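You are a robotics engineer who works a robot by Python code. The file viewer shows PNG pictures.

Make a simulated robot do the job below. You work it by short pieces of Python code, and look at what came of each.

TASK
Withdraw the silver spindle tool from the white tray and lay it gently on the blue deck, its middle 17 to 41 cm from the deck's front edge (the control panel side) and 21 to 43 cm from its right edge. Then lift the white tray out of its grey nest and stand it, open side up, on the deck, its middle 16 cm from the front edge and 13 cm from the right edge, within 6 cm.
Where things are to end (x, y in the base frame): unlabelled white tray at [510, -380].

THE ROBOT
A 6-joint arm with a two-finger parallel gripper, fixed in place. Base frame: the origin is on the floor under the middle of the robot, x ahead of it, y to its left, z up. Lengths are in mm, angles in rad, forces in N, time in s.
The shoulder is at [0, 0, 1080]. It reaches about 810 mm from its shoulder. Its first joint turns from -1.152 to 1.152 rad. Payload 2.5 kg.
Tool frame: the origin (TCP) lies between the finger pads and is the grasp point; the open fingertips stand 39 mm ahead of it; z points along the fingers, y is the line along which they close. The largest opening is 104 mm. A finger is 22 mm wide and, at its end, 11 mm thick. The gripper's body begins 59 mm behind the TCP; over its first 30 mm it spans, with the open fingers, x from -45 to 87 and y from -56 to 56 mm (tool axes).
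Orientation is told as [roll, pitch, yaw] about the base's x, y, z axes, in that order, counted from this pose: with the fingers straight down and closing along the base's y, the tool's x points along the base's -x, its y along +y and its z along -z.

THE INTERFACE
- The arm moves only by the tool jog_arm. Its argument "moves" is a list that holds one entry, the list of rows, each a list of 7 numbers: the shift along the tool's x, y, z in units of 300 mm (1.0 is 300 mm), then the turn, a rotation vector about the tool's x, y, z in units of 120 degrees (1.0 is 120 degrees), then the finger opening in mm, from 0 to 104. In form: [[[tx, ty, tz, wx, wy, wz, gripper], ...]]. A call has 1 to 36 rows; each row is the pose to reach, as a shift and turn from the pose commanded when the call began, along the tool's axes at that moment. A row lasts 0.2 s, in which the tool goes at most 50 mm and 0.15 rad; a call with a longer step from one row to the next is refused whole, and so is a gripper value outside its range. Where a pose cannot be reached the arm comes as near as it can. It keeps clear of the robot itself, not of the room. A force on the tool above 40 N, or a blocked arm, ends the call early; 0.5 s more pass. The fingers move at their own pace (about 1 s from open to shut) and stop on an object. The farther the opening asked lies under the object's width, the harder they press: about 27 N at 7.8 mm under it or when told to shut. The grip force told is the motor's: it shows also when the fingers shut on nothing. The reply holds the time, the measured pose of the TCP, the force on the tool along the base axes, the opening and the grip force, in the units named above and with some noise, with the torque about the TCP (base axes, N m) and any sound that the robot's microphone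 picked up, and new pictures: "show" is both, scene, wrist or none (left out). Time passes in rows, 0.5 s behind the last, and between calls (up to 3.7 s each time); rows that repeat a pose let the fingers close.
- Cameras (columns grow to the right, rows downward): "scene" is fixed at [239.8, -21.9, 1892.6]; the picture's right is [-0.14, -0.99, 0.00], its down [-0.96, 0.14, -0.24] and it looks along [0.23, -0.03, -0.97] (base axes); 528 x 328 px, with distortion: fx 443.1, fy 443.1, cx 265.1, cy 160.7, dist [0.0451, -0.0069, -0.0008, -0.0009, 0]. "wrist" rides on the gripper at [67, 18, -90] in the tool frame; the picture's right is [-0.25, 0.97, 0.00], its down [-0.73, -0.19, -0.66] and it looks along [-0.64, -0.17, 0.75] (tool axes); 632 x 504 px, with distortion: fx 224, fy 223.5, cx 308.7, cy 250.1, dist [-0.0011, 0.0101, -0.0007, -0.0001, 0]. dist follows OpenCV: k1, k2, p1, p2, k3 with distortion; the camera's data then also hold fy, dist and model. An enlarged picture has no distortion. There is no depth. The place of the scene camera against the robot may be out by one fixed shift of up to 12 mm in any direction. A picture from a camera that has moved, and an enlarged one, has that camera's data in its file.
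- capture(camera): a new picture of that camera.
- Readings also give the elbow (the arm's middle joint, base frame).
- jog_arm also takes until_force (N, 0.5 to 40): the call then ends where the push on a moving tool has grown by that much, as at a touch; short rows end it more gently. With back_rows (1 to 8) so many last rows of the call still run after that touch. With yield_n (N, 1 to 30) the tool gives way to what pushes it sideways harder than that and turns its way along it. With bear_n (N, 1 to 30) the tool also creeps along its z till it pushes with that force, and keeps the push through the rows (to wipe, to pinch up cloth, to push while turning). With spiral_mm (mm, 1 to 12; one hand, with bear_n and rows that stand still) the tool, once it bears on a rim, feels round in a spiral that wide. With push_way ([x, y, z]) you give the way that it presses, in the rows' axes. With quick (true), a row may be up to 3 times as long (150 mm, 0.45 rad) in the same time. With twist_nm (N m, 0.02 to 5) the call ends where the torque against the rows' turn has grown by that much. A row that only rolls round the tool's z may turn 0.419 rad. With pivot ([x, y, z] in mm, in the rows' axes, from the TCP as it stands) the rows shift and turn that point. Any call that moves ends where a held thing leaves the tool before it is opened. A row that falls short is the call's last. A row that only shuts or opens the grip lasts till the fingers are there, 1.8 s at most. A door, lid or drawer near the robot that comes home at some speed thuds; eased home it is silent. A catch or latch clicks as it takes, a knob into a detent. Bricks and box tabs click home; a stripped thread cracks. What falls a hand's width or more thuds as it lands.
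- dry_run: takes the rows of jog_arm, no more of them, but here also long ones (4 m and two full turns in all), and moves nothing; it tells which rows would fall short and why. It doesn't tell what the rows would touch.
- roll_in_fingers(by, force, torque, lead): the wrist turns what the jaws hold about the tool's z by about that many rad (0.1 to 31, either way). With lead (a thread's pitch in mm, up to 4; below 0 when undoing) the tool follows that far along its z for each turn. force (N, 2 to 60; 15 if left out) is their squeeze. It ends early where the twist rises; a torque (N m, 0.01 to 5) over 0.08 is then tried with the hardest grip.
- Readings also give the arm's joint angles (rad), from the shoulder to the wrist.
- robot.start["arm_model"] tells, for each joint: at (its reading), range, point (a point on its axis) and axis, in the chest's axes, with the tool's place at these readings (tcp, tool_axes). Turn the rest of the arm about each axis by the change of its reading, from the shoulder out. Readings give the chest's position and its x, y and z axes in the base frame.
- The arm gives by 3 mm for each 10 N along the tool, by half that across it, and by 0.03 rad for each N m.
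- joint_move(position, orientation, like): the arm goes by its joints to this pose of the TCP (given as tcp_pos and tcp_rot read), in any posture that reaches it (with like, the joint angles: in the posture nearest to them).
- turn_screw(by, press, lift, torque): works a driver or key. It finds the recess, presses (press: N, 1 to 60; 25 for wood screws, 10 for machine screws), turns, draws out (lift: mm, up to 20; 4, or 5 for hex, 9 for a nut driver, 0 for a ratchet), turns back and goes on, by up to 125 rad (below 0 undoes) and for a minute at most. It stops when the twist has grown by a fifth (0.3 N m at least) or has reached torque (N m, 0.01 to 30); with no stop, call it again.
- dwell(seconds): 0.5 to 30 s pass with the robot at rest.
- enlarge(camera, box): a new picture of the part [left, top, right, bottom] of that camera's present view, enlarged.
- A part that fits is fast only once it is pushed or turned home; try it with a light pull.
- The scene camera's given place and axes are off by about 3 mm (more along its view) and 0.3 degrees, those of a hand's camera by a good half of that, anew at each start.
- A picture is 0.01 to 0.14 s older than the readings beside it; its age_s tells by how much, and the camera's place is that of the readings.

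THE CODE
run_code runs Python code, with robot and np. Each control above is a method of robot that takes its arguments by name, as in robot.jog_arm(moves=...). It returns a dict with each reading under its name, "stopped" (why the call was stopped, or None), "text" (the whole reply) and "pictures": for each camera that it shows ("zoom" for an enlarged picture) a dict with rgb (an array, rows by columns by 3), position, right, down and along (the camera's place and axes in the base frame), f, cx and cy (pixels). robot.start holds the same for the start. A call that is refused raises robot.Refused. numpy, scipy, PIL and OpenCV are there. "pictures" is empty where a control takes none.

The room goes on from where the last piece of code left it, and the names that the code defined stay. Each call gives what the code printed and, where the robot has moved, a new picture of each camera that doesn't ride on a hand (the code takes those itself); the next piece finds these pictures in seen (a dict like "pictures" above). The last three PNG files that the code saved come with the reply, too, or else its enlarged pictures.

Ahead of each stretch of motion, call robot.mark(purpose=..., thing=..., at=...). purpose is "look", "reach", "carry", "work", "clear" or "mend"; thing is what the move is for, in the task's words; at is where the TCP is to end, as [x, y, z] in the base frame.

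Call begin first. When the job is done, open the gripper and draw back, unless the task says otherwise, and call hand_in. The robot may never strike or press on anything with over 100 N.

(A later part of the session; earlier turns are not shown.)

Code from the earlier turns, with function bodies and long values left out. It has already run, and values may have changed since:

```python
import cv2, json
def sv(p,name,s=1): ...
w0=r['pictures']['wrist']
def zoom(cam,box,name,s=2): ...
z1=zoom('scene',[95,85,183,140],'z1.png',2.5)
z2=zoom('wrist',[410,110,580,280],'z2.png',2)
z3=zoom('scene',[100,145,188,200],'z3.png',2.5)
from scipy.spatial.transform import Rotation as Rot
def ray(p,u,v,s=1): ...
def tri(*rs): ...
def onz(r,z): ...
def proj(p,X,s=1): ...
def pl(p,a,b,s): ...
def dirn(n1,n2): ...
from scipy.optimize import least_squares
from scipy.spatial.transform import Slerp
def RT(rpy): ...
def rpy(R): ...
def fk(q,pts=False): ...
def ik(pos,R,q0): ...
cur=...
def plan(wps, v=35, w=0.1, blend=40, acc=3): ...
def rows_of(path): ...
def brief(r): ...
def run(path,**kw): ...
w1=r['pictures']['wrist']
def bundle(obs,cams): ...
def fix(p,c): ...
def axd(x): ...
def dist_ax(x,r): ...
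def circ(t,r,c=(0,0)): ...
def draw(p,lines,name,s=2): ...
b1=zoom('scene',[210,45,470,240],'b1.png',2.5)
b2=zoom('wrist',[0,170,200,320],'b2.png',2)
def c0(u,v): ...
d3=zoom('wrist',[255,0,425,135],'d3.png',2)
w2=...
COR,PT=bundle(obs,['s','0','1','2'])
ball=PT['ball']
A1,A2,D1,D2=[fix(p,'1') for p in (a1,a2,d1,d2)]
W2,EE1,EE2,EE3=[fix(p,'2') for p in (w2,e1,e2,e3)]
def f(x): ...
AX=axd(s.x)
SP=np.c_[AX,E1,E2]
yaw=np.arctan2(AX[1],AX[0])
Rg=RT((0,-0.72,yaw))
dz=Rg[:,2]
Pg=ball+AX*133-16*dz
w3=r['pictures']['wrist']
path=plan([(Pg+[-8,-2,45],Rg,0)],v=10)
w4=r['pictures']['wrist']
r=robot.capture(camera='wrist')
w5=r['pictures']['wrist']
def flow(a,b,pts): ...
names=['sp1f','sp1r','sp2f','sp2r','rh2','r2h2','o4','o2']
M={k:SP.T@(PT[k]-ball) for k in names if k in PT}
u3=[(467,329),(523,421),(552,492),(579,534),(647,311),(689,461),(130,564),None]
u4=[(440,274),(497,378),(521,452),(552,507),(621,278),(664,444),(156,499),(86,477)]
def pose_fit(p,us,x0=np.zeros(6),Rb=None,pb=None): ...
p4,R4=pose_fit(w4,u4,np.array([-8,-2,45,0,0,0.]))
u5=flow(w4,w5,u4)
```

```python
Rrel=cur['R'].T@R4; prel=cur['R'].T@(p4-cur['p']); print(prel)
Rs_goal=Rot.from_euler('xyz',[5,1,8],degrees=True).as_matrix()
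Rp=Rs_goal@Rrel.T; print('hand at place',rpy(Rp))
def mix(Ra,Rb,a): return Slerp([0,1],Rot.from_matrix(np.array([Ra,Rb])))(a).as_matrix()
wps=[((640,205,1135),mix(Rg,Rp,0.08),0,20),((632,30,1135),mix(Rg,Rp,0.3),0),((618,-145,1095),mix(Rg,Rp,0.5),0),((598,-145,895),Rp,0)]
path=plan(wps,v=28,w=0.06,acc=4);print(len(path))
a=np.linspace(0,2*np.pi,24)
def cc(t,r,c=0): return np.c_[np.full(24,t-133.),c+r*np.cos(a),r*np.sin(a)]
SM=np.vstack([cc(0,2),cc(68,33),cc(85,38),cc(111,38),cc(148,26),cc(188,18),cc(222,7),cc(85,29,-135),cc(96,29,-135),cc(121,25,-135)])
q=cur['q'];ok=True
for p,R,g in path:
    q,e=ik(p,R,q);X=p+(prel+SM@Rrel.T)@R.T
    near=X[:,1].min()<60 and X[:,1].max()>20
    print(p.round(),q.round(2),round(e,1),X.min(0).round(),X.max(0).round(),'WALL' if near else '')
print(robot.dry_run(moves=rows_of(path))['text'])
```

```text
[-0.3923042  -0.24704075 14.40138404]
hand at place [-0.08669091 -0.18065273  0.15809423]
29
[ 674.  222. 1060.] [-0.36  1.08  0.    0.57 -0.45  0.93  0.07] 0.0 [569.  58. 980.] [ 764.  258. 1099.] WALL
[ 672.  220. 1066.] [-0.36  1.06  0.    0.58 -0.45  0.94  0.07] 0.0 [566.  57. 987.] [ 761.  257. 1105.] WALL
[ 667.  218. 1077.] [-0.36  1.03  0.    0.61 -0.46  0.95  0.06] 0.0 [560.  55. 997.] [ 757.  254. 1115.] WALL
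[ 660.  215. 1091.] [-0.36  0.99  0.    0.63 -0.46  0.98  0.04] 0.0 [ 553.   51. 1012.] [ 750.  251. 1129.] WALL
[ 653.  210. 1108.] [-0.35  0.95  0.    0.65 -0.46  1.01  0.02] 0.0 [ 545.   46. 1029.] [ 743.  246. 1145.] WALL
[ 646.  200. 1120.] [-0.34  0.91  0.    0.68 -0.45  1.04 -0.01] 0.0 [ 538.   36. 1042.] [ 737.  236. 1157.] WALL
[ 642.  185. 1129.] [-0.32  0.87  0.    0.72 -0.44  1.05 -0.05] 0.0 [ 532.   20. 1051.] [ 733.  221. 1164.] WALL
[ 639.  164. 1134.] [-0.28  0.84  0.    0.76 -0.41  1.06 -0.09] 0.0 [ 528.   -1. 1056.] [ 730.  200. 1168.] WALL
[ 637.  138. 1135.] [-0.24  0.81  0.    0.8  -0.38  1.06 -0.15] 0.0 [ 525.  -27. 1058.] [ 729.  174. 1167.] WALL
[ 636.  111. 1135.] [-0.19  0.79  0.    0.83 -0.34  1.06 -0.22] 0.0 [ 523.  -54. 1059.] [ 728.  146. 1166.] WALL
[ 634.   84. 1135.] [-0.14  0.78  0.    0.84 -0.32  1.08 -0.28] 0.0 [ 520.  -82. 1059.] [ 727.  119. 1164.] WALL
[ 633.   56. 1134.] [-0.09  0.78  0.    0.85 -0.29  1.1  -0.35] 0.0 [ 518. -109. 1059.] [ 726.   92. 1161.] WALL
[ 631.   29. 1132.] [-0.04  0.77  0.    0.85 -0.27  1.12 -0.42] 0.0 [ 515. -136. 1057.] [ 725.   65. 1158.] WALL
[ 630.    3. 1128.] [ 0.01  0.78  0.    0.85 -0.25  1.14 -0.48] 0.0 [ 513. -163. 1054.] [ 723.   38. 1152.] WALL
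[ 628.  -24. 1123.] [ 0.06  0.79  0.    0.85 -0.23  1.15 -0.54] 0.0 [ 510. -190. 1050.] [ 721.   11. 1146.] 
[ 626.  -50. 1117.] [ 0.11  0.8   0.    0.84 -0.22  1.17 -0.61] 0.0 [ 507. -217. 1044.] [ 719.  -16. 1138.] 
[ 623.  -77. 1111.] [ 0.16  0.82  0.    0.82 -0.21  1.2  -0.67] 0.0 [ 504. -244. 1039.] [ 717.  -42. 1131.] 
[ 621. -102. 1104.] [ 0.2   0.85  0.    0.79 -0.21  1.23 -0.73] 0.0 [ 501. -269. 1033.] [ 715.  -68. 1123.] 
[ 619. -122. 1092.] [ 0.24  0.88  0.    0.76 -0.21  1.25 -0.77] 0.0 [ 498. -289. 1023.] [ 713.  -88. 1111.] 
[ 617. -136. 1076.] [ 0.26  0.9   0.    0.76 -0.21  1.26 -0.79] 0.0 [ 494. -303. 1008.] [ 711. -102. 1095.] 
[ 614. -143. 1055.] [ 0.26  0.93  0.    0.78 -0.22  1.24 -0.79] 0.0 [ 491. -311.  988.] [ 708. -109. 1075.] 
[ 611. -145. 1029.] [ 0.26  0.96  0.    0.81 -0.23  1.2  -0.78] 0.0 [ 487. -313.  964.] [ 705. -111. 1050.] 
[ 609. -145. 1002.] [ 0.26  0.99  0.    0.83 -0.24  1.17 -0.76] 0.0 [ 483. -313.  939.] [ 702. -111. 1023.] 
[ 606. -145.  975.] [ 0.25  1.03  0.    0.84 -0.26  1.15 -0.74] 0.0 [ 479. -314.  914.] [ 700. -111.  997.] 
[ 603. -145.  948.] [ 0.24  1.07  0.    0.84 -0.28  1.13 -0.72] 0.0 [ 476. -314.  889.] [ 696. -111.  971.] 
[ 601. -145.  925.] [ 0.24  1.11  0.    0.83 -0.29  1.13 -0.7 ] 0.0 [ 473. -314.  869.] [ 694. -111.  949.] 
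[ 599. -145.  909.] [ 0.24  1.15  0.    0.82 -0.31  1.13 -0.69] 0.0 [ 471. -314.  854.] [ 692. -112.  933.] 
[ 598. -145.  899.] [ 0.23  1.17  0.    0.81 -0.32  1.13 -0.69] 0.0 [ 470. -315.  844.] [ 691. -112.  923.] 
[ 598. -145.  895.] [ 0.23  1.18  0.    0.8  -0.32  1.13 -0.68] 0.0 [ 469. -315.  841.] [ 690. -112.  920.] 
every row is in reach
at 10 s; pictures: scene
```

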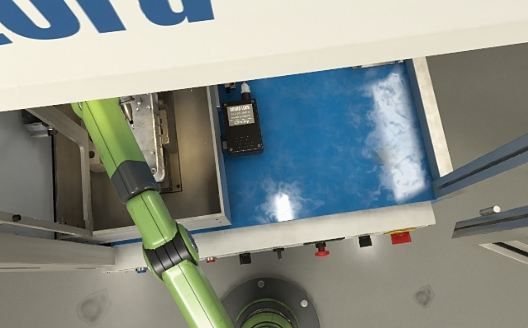

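```python
Rs_goal=Rot.from_euler('xyz',[5,1,11],degrees=True).as_matrix(); Rp=Rs_goal@Rrel.T
wps=[((640,222,1138),mix(Rg,Rp,0.08),0,18),((634,30,1138),mix(Rg,Rp,0.3),0),((624,-137,1095),mix(Rg,Rp,0.5),0),((614,-137,892),Rp,0)]
path=plan(wps,v=28,w=0.06,acc=4);print(len(path))
q=cur['q']
for i,(p,R,g) in enumerate(path):
    q,e=ik(p,R,q);X=p+(prel+SM@Rrel.T)@R.T
    if i<8 or e>0.5 or i==len(path)-1: print(p.round(),q.round(2),round(e,1),X.min(0).round(),X.max(0).round())
t=robot.dry_run(moves=rows_of(path))['text'];print(t)
if 'every row' in t:
    robot.mark(purpose='carry',thing='silver spindle tool',at=[614,-137,850])
    r=run(path,show='wrist'); w6=r['pictures']['wrist']; sv(w6,'w6.png',2)
```

```text
30
[ 675.  222. 1059.] [-0.36  1.08  0.    0.56 -0.46  0.93  0.07] 0.0 [569.  59. 980.] [ 764.  259. 1099.]
[ 672.  222. 1065.] [-0.36  1.07  0.    0.57 -0.46  0.94  0.07] 0.0 [566.  59. 986.] [ 762.  259. 1105.]
[ 668.  222. 1075.] [-0.37  1.05  0.    0.58 -0.46  0.97  0.06] 0.0 [561.  59. 996.] [ 758.  259. 1114.]
[ 662.  222. 1088.] [-0.37  1.02  0.    0.59 -0.47  1.    0.04] 0.0 [ 555.   59. 1009.] [ 752.  258. 1127.]
[ 655.  222. 1104.] [-0.37  0.99  0.    0.58 -0.48  1.05  0.02] 0.0 [ 547.   58. 1026.] [ 745.  258. 1142.]
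[ 649.  219. 1118.] [-0.37  0.96  0.    0.59 -0.48  1.09 -0.  ] 0.0 [ 541.   55. 1040.] [ 739.  255. 1155.]
[ 644.  209. 1129.] [-0.36  0.93  0.    0.62 -0.48  1.11 -0.03] 0.0 [ 535.   44. 1050.] [ 735.  244. 1164.]
[ 640.  192. 1135.] [-0.33  0.89  0.    0.66 -0.46  1.11 -0.06] 0.0 [ 531.   28. 1057.] [ 732.  228. 1170.]
[ 614. -137.  892.] [ 0.22  1.26  0.    0.63 -0.35  1.24 -0.76] 0.0 [ 486. -307.  838.] [ 706. -105.  917.]
every row is in reach
{'stopped': None, 'time_s': 16.8, 'tcp_pos': [615.8, -137.3, 890.6], 'tcp_rot': [-0.085, -0.179, 0.206], 'ft_force': [0.4, -0.2, -10.4], 'wrist_torque': [0.26, -0.12, -0.02], 'opening': 50.9, 'grasp_force': 25.8, 'joint angles': [0.218, 1.274, 0.0, 0.599, -0.354, 1.258, -0.763]}
joints allow a turn about the tool's z of [3.665, -2.094]
at 17 s; pictures: scene, w6.png
```

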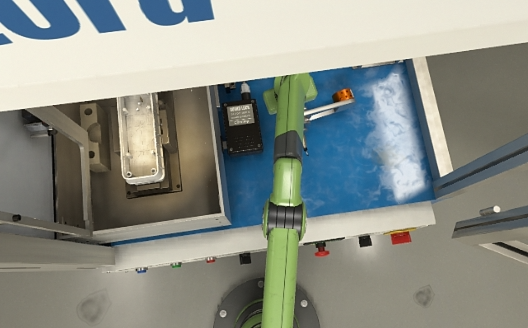

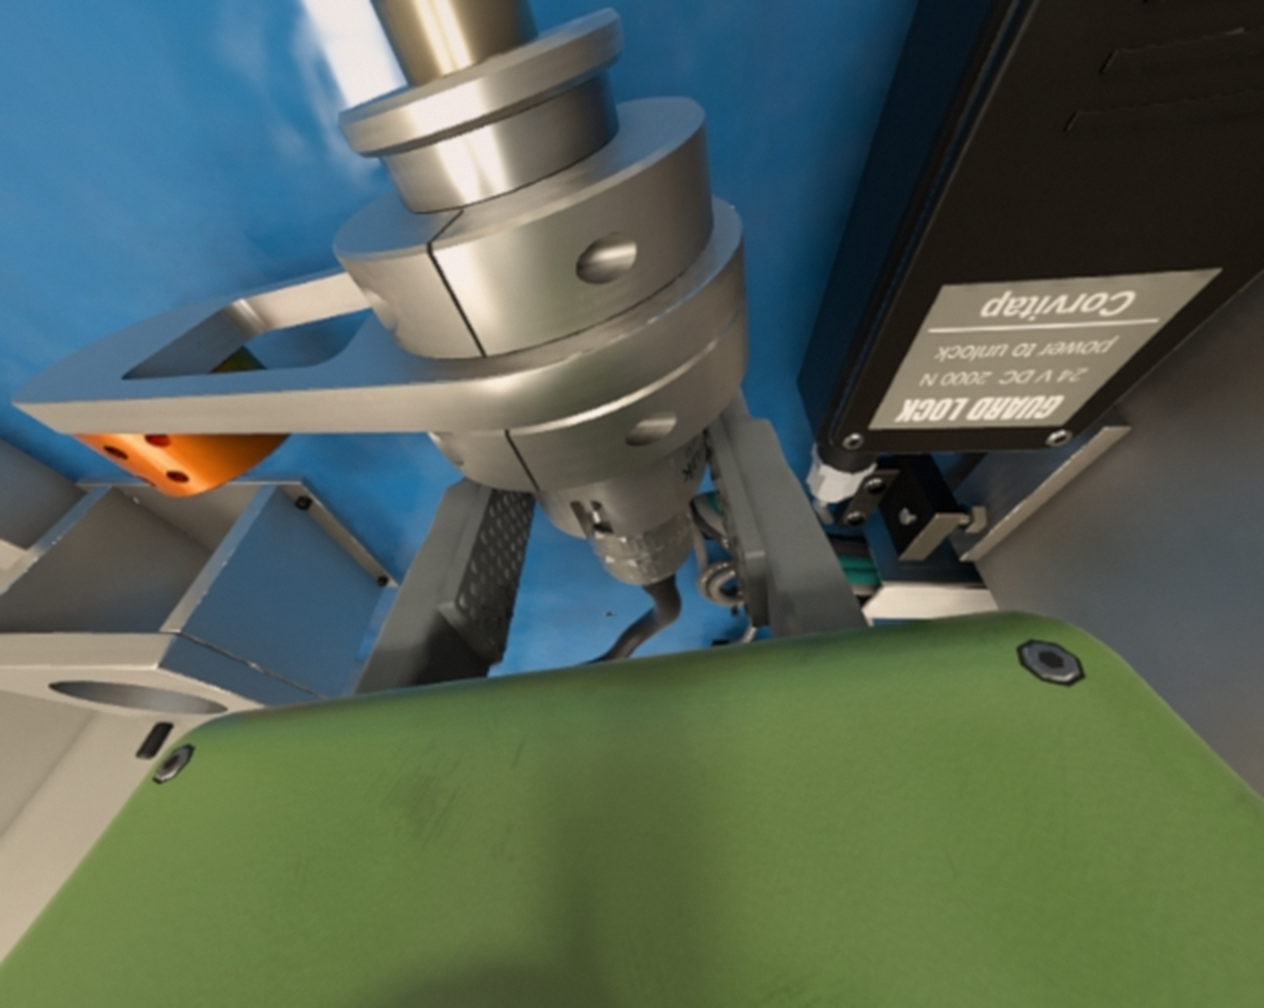

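```python
u6=[(429,247),(484,357),(508,430),(538,491),(607,258),(651,428),(177,476),(115,452)]
p6,R6=pose_fit(w6,u6,Rb=Rs_goal,pb=cur['p']+cur['R']@prel)
print('stand corner',tri(ray(w6,301,482,2),ray(fix(b2,'1'),692,272,2),ray(fix(b1,'s'),714,101,2.5)))
print('deck hole',tri(ray(w6,609,613,2),c0(900,456)),tri(ray(w6,609,613,2),c0(890,348)))
print('lock screw',tri(ray(w6,853,440,2),ray(fix(b1,'s'),294,236,2.5)))
X=p6+SM@R6.T;print([X[i*24:(i+1)*24,2].min().round(1) for i in range(10)])
f1=zoom('scene',[95,85,195,200],'f1.png',2.5)
```

```text
grip pt [ 618.2 -140.6  874.5] euler [ 7.6 -2.  11.1] rms 1.0
stand corner (array([ 718.5, -333.7,  800.5]), [2.5, 2.3, 1.3])
deck hole (array([ 907.8, -166.6,  800.1]), [0.1, 0.1]) (array([ 758.4, -144.9,  863.9]), [7.3, 7.3])
lock screw (array([647. , -58.1, 849.3]), [0.3, 0.3])
[np.float64(867.9), np.float64(839.3), np.float64(835.0), np.float64(835.9), np.float64(849.1), np.float64(858.5), np.float64(870.7), np.float64(826.1), np.float64(826.5), np.float64(831.3)]
at 17 s; pictures: f1.png
```

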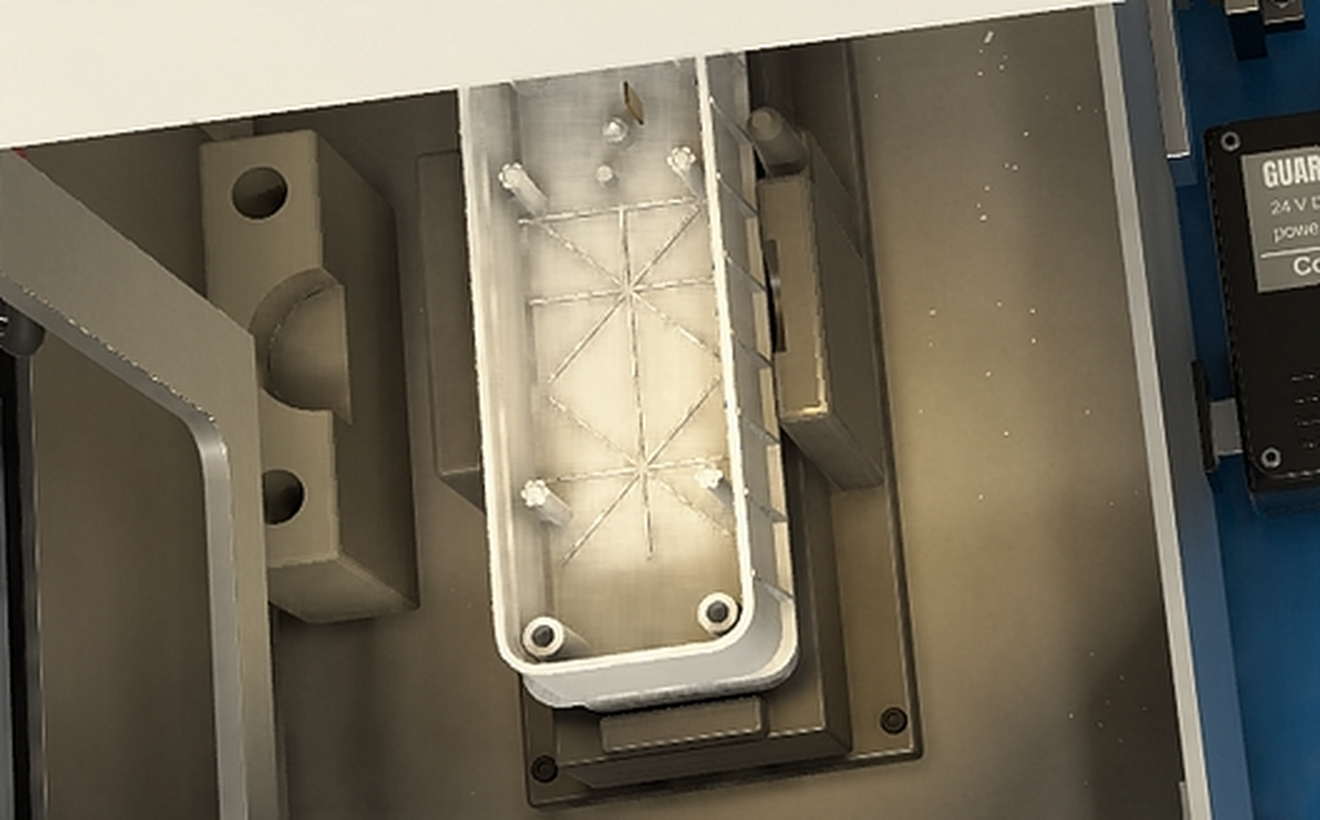

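```python
Rs2=Rot.from_euler('xyz',[5,0.8,11],degrees=True).as_matrix(); Rp2=Rs2@R6.T@cur['R']; print(rpy(Rp2))
path=plan([((612,-137,866),Rp2,0,5),((612,-137,850),Rp2,0,2)],acc=2);print(len(path))
t=robot.dry_run(moves=rows_of(path))['text'];print(t)
if 'every row' in t:
    r=run(path,until_force=8,show='wrist'); w7=r['pictures']['wrist']; sv(w7,'w7.png',2)
```

```text
[-0.1315986  -0.13073408  0.21457309]
16
every row is in reach
{'stopped': "stopped in row 13: the force on the tool changed by as much as was asked; the commanded pose now lies on the row's line, as far along as the tool got", 'time_s': 19.9, 'tcp_pos': [611.2, -136.2, 860.6], 'tcp_rot': [-0.129, -0.127, 0.213], 'ft_force': [-1.0, 1.0, -7.2], 'wrist_torque': [0.28, -0.01, 0.0], 'opening': 50.9, 'grasp_force': 26.0, 'joint angles': [0.197, 1.337, 0.0, 0.572, -0.426, 1.253, -0.717]}
joints allow a turn about the tool's z of [3.665, -2.269]
stopped in row 13 the force on the tool changed by as much as was asked; the commanded pose now lies on the row's line, as far along as the tool got
at 20 s; pictures: scene, w7.png
```

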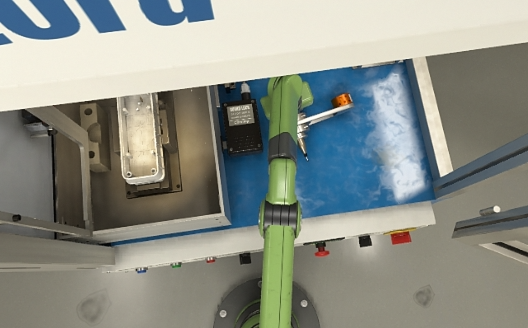

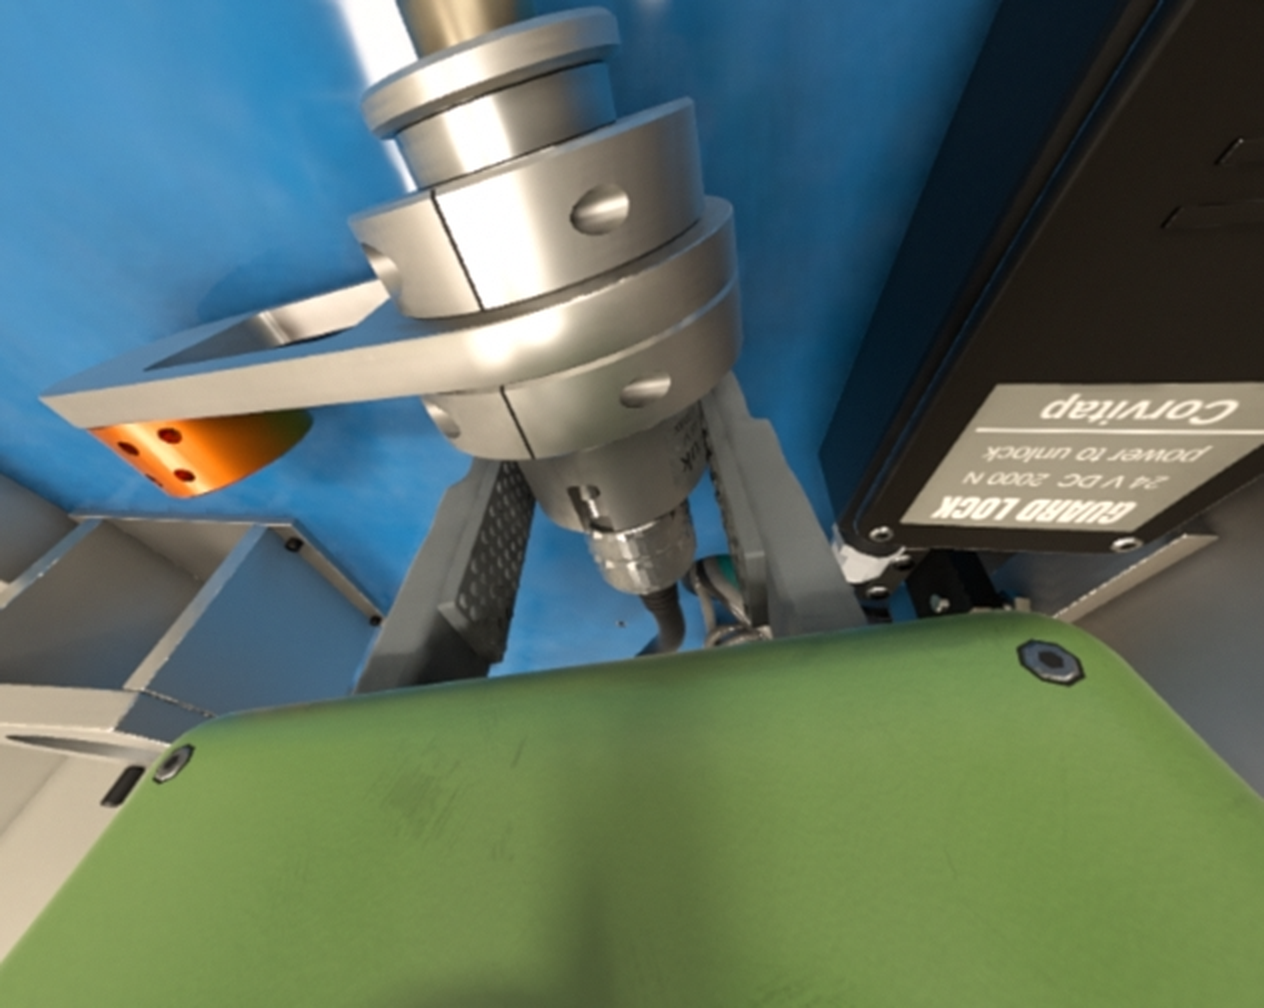

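```python
u7=[(432,192),(484,311),(501,386),(533,459),(601,209),(645,389),(182,475),(126,449)]
p7,R7=pose_fit(w7,u7,Rb=Rs2,pb=cur['p']+cur['R']@prel)
X=p7+SM@R7.T;print([float(X[i*24:(i+1)*24,2].min().round(1)) for i in range(10)])
print(cur['R'].T@(p7-cur['p']))
print([ (cur['p']+cur['R']@np.array([x,y,39])).round(1) for x in(-11,11) for y in(-37,37)])
```

```text
grip pt [ 612.5 -140.7  843.1] euler [ 3.9 -6.7 12.5] rms 1.4
[825.5, 802.7, 799.7, 802.8, 819.0, 831.6, 846.6, 799.5, 800.8, 807.7]
[ 1.91850843 -2.34512719 17.87745618]
[array([ 634.9, -173.8,  828.4]), array([ 620.5, -101.8,  818.9]), array([ 613.6, -178.4,  825.6]), array([ 599.2, -106.4,  816.1])]
at 20 s; pictures: none, as the robot has not moved
```

```python
path=plan([(cur['p']+[2.5,0.5,-7.5],cur['R'],0,1.5)],acc=1);print(len(path))
r=run(path,until_force=8,show='wrist'); w8=r['pictures']['wrist']; sv(w8,'w8.png',2)
u8=flow(w7,w8,u7);print(u8.round().tolist());p8,R8=pose_fit(w8,list(u8),Rb=Rs2,pb=cur['p']+cur['R']@prel)
X=p8+SM@R8.T;print([float(X[i*24:(i+1)*24,2].min().round(1)) for i in range(10)])
```

```text
7
{'stopped': "stopped in row 5: the force on the tool changed by as much as was asked; the commanded pose now lies on the row's line, as far along as the tool got", 'time_s': 21.4, 'tcp_pos': [611.5, -135.7, 860.4], 'tcp_rot': [-0.137, -0.123, 0.215], 'ft_force': [-0.2, -0.3, -7.6], 'wrist_torque': [0.18, -0.02, 0.05], 'opening': 50.9, 'grasp_force': 25.7, 'joint angles': [0.194, 1.344, 0.0, 0.557, -0.438, 1.267, -0.719]}
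joints allow a turn about the tool's z of [3.665, -2.269]
stopped in row 5 the force on the tool changed by as much as was asked; the commanded pose now lies on the row's line, as far along as the tool got
[[432.0, 192.0], [484.0, 311.0], [501.0, 386.0], [533.0, 458.0], [604.0, 208.0], [647.0, 389.0], [182.0, 475.0], [126.0, 449.0]]
grip pt [ 612.9 -139.8  842.4] euler [ 3.8 -6.3 12.6] rms 1.7
[825.7, 802.4, 799.3, 802.2, 818.2, 830.5, 845.2, 799.3, 800.5, 807.2]
at 21 s; pictures: scene, w8.png
```

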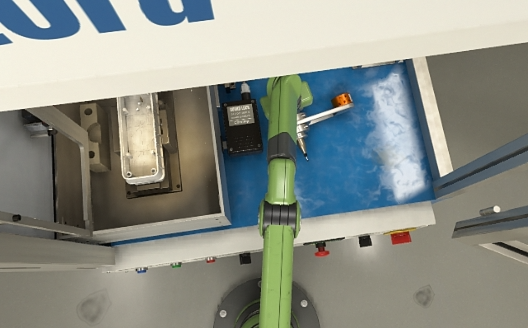

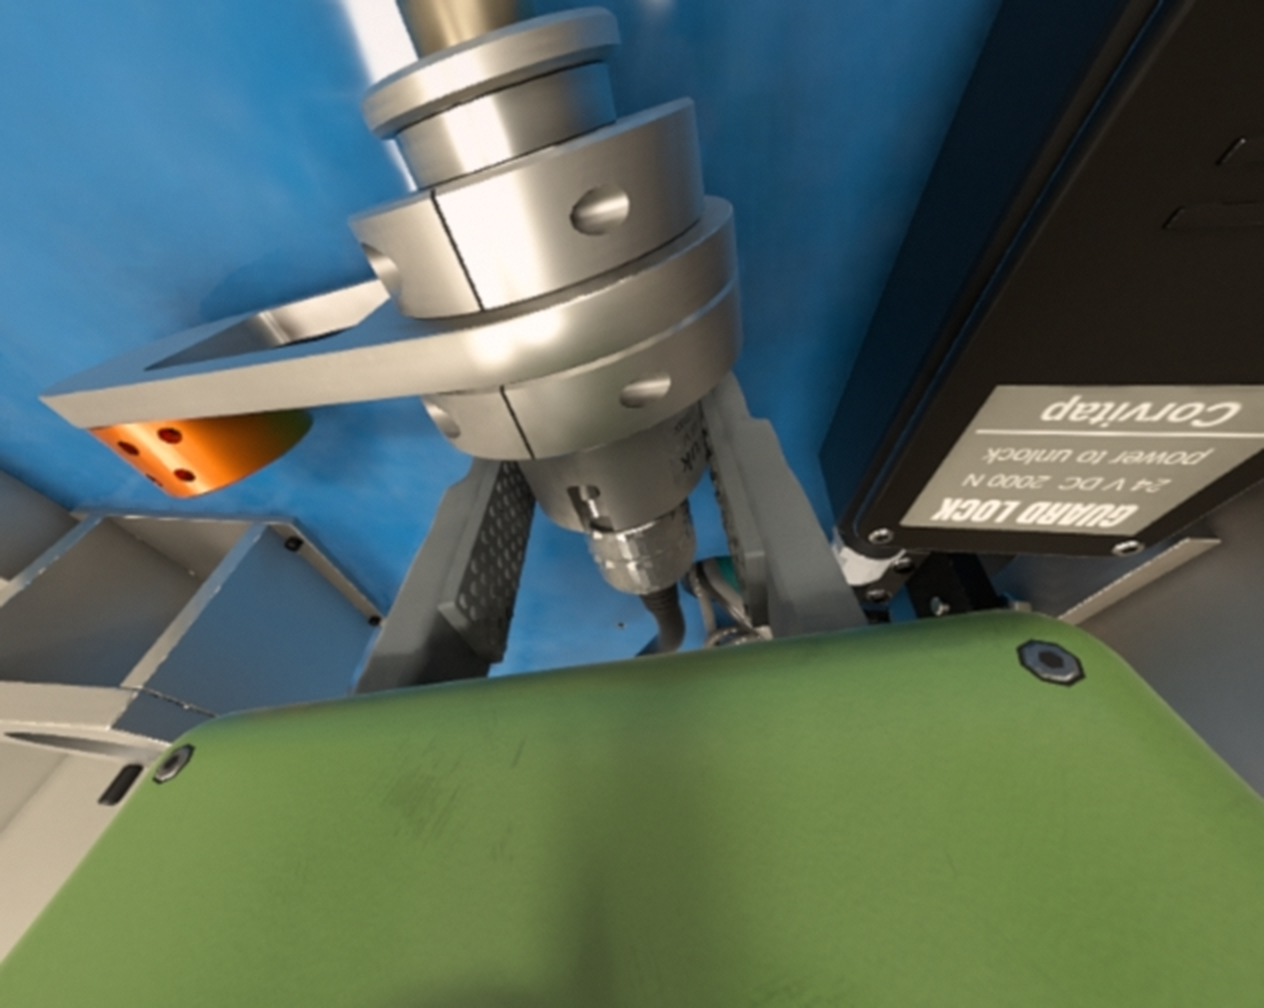

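```python
p0=cur['p'].copy();Rc=cur['R']
path=[(p0+np.array([1.5,0.3,-4.2])*k/4,Rc,0) for k in range(1,5)]
r=run(path)
if not r['stopped'] and r['ft_force'][2]>-6:
    robot.mark(purpose='clear',thing='silver spindle tool',at=[float(round(v)) for v in cur['p']])
    r=run([(cur['p'],Rc,g) for g in (48,52,56,62,72)],show='wrist'); w9=r['pictures']['wrist']; sv(w9,'w9.png',2)
```

```text
{'stopped': None, 'time_s': 22.4, 'tcp_pos': [612.3, -135.4, 860.6], 'tcp_rot': [-0.137, -0.121, 0.217], 'ft_force': [0.2, -0.6, 0.5], 'wrist_torque': [0.1, 0.26, 0.06], 'opening': 50.9, 'grasp_force': 25.7, 'joint angles': [0.194, 1.353, 0.0, 0.541, -0.442, 1.279, -0.724]}
joints allow a turn about the tool's z of [3.665, -2.269]
{'stopped': None, 'time_s': 24.9, 'tcp_pos': [611.1, -135.2, 860.0], 'tcp_rot': [-0.137, -0.12, 0.219], 'ft_force': [0.5, 0.1, 0.1], 'wrist_torque': [-0.01, 0.0, 0.01], 'opening': 71.9, 'grasp_force': 0.0, 'joint angles': [0.194, 1.346, 0.0, 0.555, -0.44, 1.271, -0.721]}
mean force [0.03, -0.11, -1.25]
joints allow a turn about the tool's z of [3.665, -2.269]
at 25 s; pictures: scene, w9.png
```

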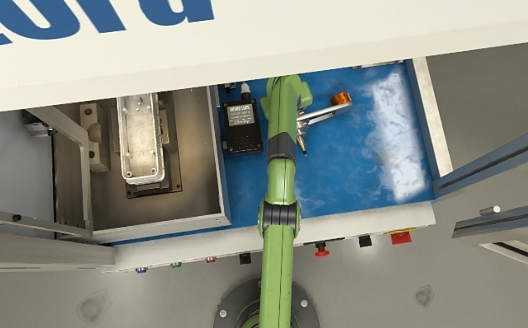

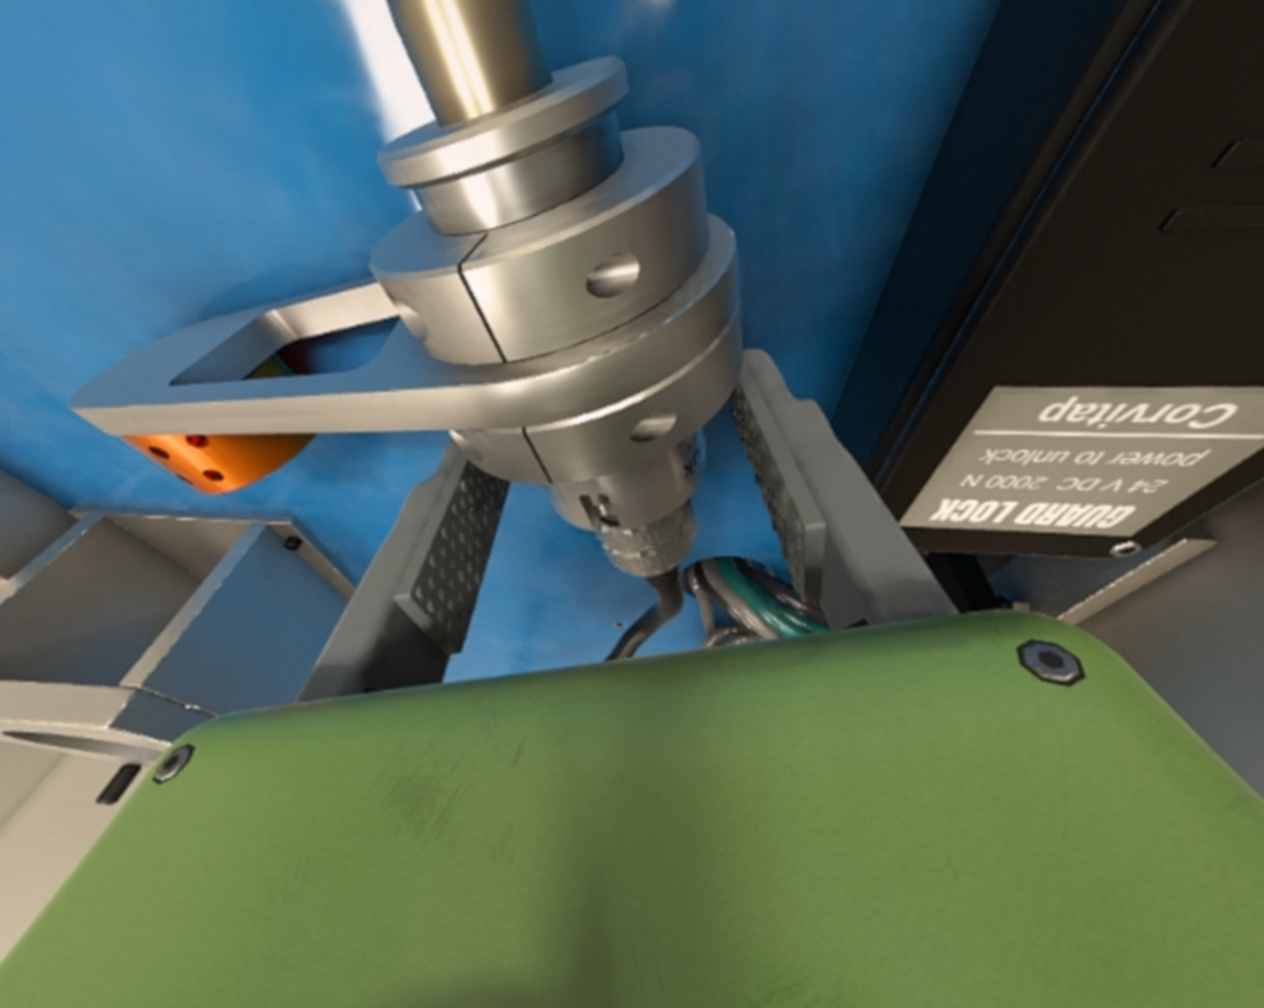

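```python
u9=[(460,265),(506,361),(522,428),(551,483),(613,275),(653,428),(213,475),(159,452)]
p9,R9=pose_fit(w9,u9,Rb=Rs2,pb=cur['p']+cur['R']@prel)
g1=zoom('scene',[100,145,188,200],'g1.png',2.5);g2=zoom('scene',[100,88,188,143],'g2.png',2.5)
Z1,Z3,F1=[fix(p,'s') for p in (z1,z3,f1)];Z2=fix(z2,'0');D3=fix(d3,'1')
def plane(p,a,b,s): return np.array(p['position']),pl(p,a,b,s)
def line_at_x(P1,P2,x):
    A=np.array([P1[1],P2[1],[1,0,0]]);b=np.array([P1[0]@P1[1],P2[0]@P2[1],x]);return np.linalg.solve(A,b).round(1)
for x in (500,620):
    print('right rim outer',line_at_x(plane(F1,(705,60),(753,600),2.5),plane(D3,(150,0),(405,1008),2),x))
    print('left rim outer',line_at_x(plane(F1,(457,90),(495,630),2.5),plane(D3,(920,0),(918,1008),2),x))
print('rib top',tri(ray(Z3,873,302,2.5),ray(Z2,485,411,2)),'rib foot outer',tri(ray(Z3,957,362,2.5),ray(Z2,401,358,2)))
print('near end outer',onz(ray(Z3,620,494,2.5),950),onz(ray(Z2,680,288,2),950))
print('far boss',onz(ray(A1,637,497,2),946),onz(ray(A1,637,497,2),940),'far flange',onz(ray(A1,572,530,2),920))
print('nest top corner',tri(ray(Z3,1022,628,2.5),ray(Z2,362,192,2)),'end stop',tri(ray(Z3,890,635,2.5),ray(Z2,446,188,2)))
print('posts',tri(ray(F1,511,178,2.5),ray(W2,586,31,2),ray(A1,835,290,2)),tri(ray(F1,681,159,2.5),ray(W2,401,62,2),ray(A1,603,343,2)),tri(ray(F1,534,493,2.5),ray(D3,796,297,2)),tri(ray(F1,709,476,2.5),ray(D3,368,421,2)))
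```

```text
grip pt [ 619.  -138.8  837.6] euler [ 5.1 -0.4 12. ] rms 1.4
right rim outer [500.  167.3 953.1]
left rim outer [500.  245.7 951. ]
right rim outer [620. 167. 952.]
left rim outer [620. 248. 942.]
rib top (array([490.4, 166.5, 951.4]), [0.1, 0.1]) rib foot outer (array([489. , 162.1, 915.6]), [0.3, 0.3])
near end outer [467.6 205.6 950. ] [469.1 208.1 950. ]
far boss [673.1 180.  946. ] [678.  179.9 940. ] far flange [700.4 159.3 920. ]
nest top corner (array([454.9, 163.6, 877.7]), [0.0, 0.0]) end stop (array([455. , 181.5, 888.2]), [0.6, 0.6])
posts (array([630.9, 232.4, 944.3]), [0.1, 0.2, 0.2]) (array([630.5, 179.4, 942.2]), [0.1, 0.1, 0.2]) (array([528.4, 233.3, 941.9]), [0.4, 0.4]) (array([526.7, 180. , 939.8]), [0.4, 0.4])
at 25 s; pictures: g1.png, g2.png
```

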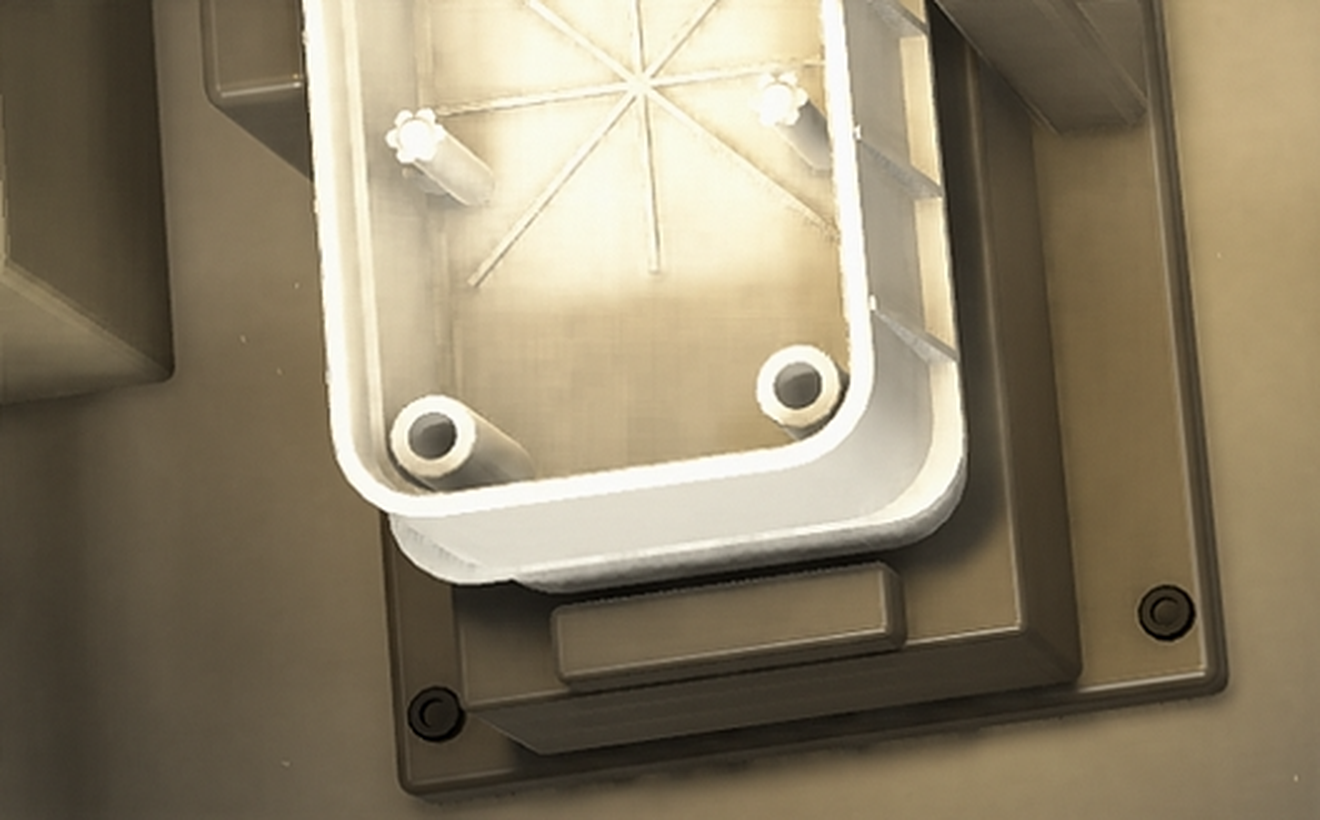

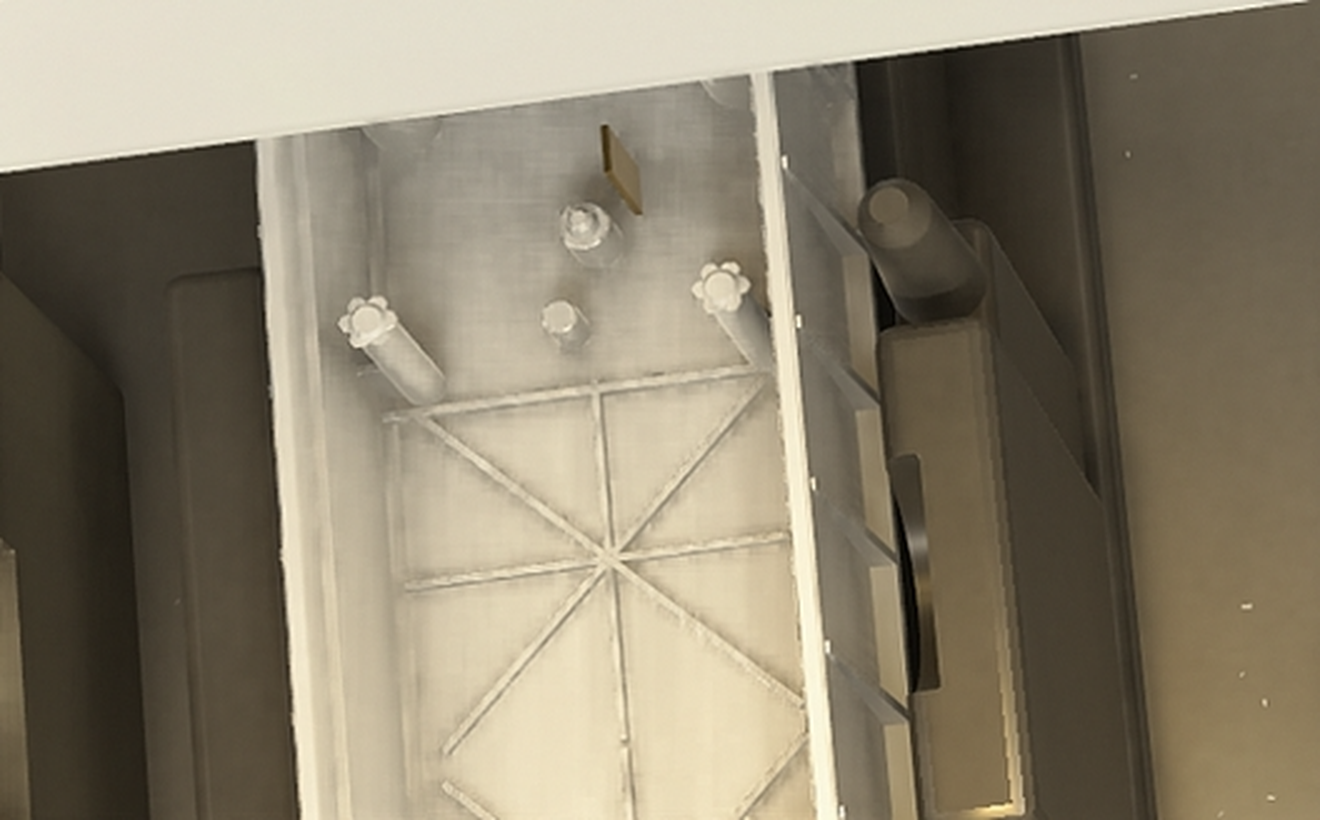

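```python
Rt=RT(robot.start['tcp_rot']); pt=np.array(robot.start['tcp_pos'])
o,d=ray(w0,1083,577,2); o=Rt.T@(o-pt); d=Rt.T@d; print('finger outer',(o+d*(11-o[0])/d[0]).round(1))
for nm,p in (('w1',w1),('w9',w9)):
    for uv in [(215,715),(150,770),(0,960)]:
        o,d=ray(p,*uv,2); print(nm,uv,[(o+d*(y-o[1])/d[1]).round() for y in (-200,-300,-450)])
for p in (w2,w4):
    o,d=ray(p,3,828,2); print([(o+d*(y-o[1])/d[1]).round() for y in (-60,-100,-150)])
Rt_=RT((0,-0.3,0)); Pt=np.array([570.5,206.3,970.3])
for P in (Pt,Pt+[-10,-10,180],Pt+[-69,-586.3,-78],Pt+[-69,-586.3,50],[520,-150,1150]):
    q,e=ik(np.array(P),Rt_,cur['q']);print(np.round(P),q.round(2),round(e,2),fk(q,True)[2][5].round())
```

```text
finger outer [ 11.   62.6 -54.1]
w1 (215, 715) [array([ 749., -200., 1127.]), array([ 825., -300., 1105.]), array([ 938., -450., 1073.])]
w1 (150, 770) [array([ 724., -200., 1163.]), array([ 793., -300., 1151.]), array([ 896., -450., 1133.])]
w1 (0, 960) [array([ 703., -200., 1242.]), array([ 766., -300., 1251.]), array([ 861., -450., 1263.])]
w9 (215, 715) [array([ 610., -200.,  922.]), array([ 715., -300.,  902.]), array([ 873., -450.,  873.])]
w9 (150, 770) [array([ 606., -200.,  931.]), array([ 705., -300.,  923.]), array([ 853., -450.,  911.])]
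w9 (0, 960) [array([ 604., -200.,  950.]), array([ 702., -300.,  966.]), array([ 848., -450.,  991.])]
[array([ 721.,  -60., 1153.]), array([ 749., -100., 1161.]), array([ 783., -150., 1172.])]
[array([ 767.,  -60., 1143.]), array([ 795., -100., 1151.]), array([ 831., -150., 1162.])]
[570. 206. 970.] [-0.39  0.97  0.    0.98 -0.43  1.08  0.17] 0.0 [ 509.  206. 1169.]
[ 560.  196. 1150.] [-0.38  0.94  0.    0.37 -0.71  1.89 -0.24] 0.0 [ 499.  196. 1349.]
[ 502. -380.  892.] [ 0.71  1.23  0.    0.72 -0.08  1.15 -1.14] 0.0 [ 440. -380. 1091.]
[ 502. -380. 1020.] [ 0.71  1.14  0.    0.44 -0.28  1.6  -1.21] 0.0 [ 440. -380. 1219.]
[ 520 -150 1150] [ 0.32  0.61  0.    1.01 -0.33  1.47 -0.76] 0.0 [ 458. -150. 1349.]
at 25 s; pictures: none, as the robot has not moved
```

```python
cur['p']=np.array([611.3,-135.4,860.0]); cur['R']=RT((-0.137,-0.121,0.217))
Rc=cur['R']
wps=[((606,-132,935),Rc,72,25),((565,-85,1100),mix(Rc,Rt_,0.55),90),((550,120,1115),Rt_,102),((564,203,1065),Rt_,102),((568,206,1025),Rt_,102,25)]
path=plan(wps,v=38,acc=3);print(len(path))
for p,R,g in path:
    tips=np.array([p+R@np.array([x,y,39]) for x in(-11,11) for y in(-g/2-12,g/2+12)]);print(p.round(),tips.min(0).round(),tips.max(0).round())
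t=robot.dry_run(moves=rows_of(path))['text'];print(t)
if 'every row' in t:
    robot.mark(purpose='reach',thing='white tray',at=[570,206,970])
    r=run(path,show='wrist'); w10=r['pictures']['wrist']; sv(w10,'w10.png',2)
    h1=zoom('wrist',[150,60,520,330],'h1.png',2)
    h2=zoom('scene',[215,55,415,180],'h2.png',2.5)
```

```text
21
[ 611. -135.  864.] [ 597. -188.  818.] [637. -90. 834.]
[ 610. -135.  876.] [ 596. -188.  830.] [636. -90. 845.]
[ 609. -134.  895.] [ 594. -187.  849.] [635. -89. 864.]
[ 606. -132.  920.] [ 592. -185.  874.] [632. -86. 890.]
[ 601. -127.  949.] [ 588. -180.  903.] [627. -80. 918.]
[ 595. -119.  981.] [ 582. -174.  935.] [620. -71. 950.]
[ 586. -109. 1015.] [ 575. -166.  969.] [612. -59. 984.]
[ 578.  -99. 1049.] [ 568. -157. 1004.] [ 603.  -47. 1018.]
[ 570.  -84. 1077.] [ 563. -143. 1033.] [ 595.  -30. 1045.]
[ 565.  -61. 1095.] [ 559. -121. 1051.] [ 589.   -5. 1063.]
[ 561.  -30. 1104.] [ 556.  -90. 1061.] [ 585.   28. 1072.]
[ 558.    7. 1107.] [ 555.  -54. 1064.] [ 582.   66. 1074.]
[ 556.   43. 1109.] [ 554.  -19. 1067.] [ 579.  104. 1076.]
[ 553.   79. 1111.] [ 553.   17. 1070.] [ 576.  141. 1078.]
[ 553.  114. 1107.] [ 553.   52. 1066.] [ 575.  177. 1073.]
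[ 555.  147. 1096.] [ 556.   84. 1056.] [ 577.  210. 1062.]
[ 560.  176. 1079.] [ 561.  113. 1038.] [ 582.  239. 1045.]
[ 564.  195. 1058.] [ 565.  132. 1018.] [ 586.  258. 1024.]
[ 566.  204. 1041.] [ 567.  141. 1000.] [ 588.  267. 1007.]
[ 568.  206. 1029.] [569. 143. 989.] [590. 269. 995.]
[ 568.  206. 1025.] [569. 143. 984.] [590. 269. 991.]
every row is in reach
{'stopped': None, 'time_s': 29.4, 'tcp_pos': [567.9, 203.4, 1023.4], 'tcp_rot': [0.009, -0.307, -0.005], 'ft_force': [0.4, -0.7, -0.2], 'wrist_torque': [-0.01, 0.02, 0.02], 'opening': 99.7, 'grasp_force': 0.0, 'joint angles': [-0.38, 0.897, 0.0, 0.929, -0.457, 1.208, 0.101]}
joints allow a turn about the tool's z of [2.793, -2.967]
at 29 s; pictures: scene, w10.png, h1.png, h2.png
```

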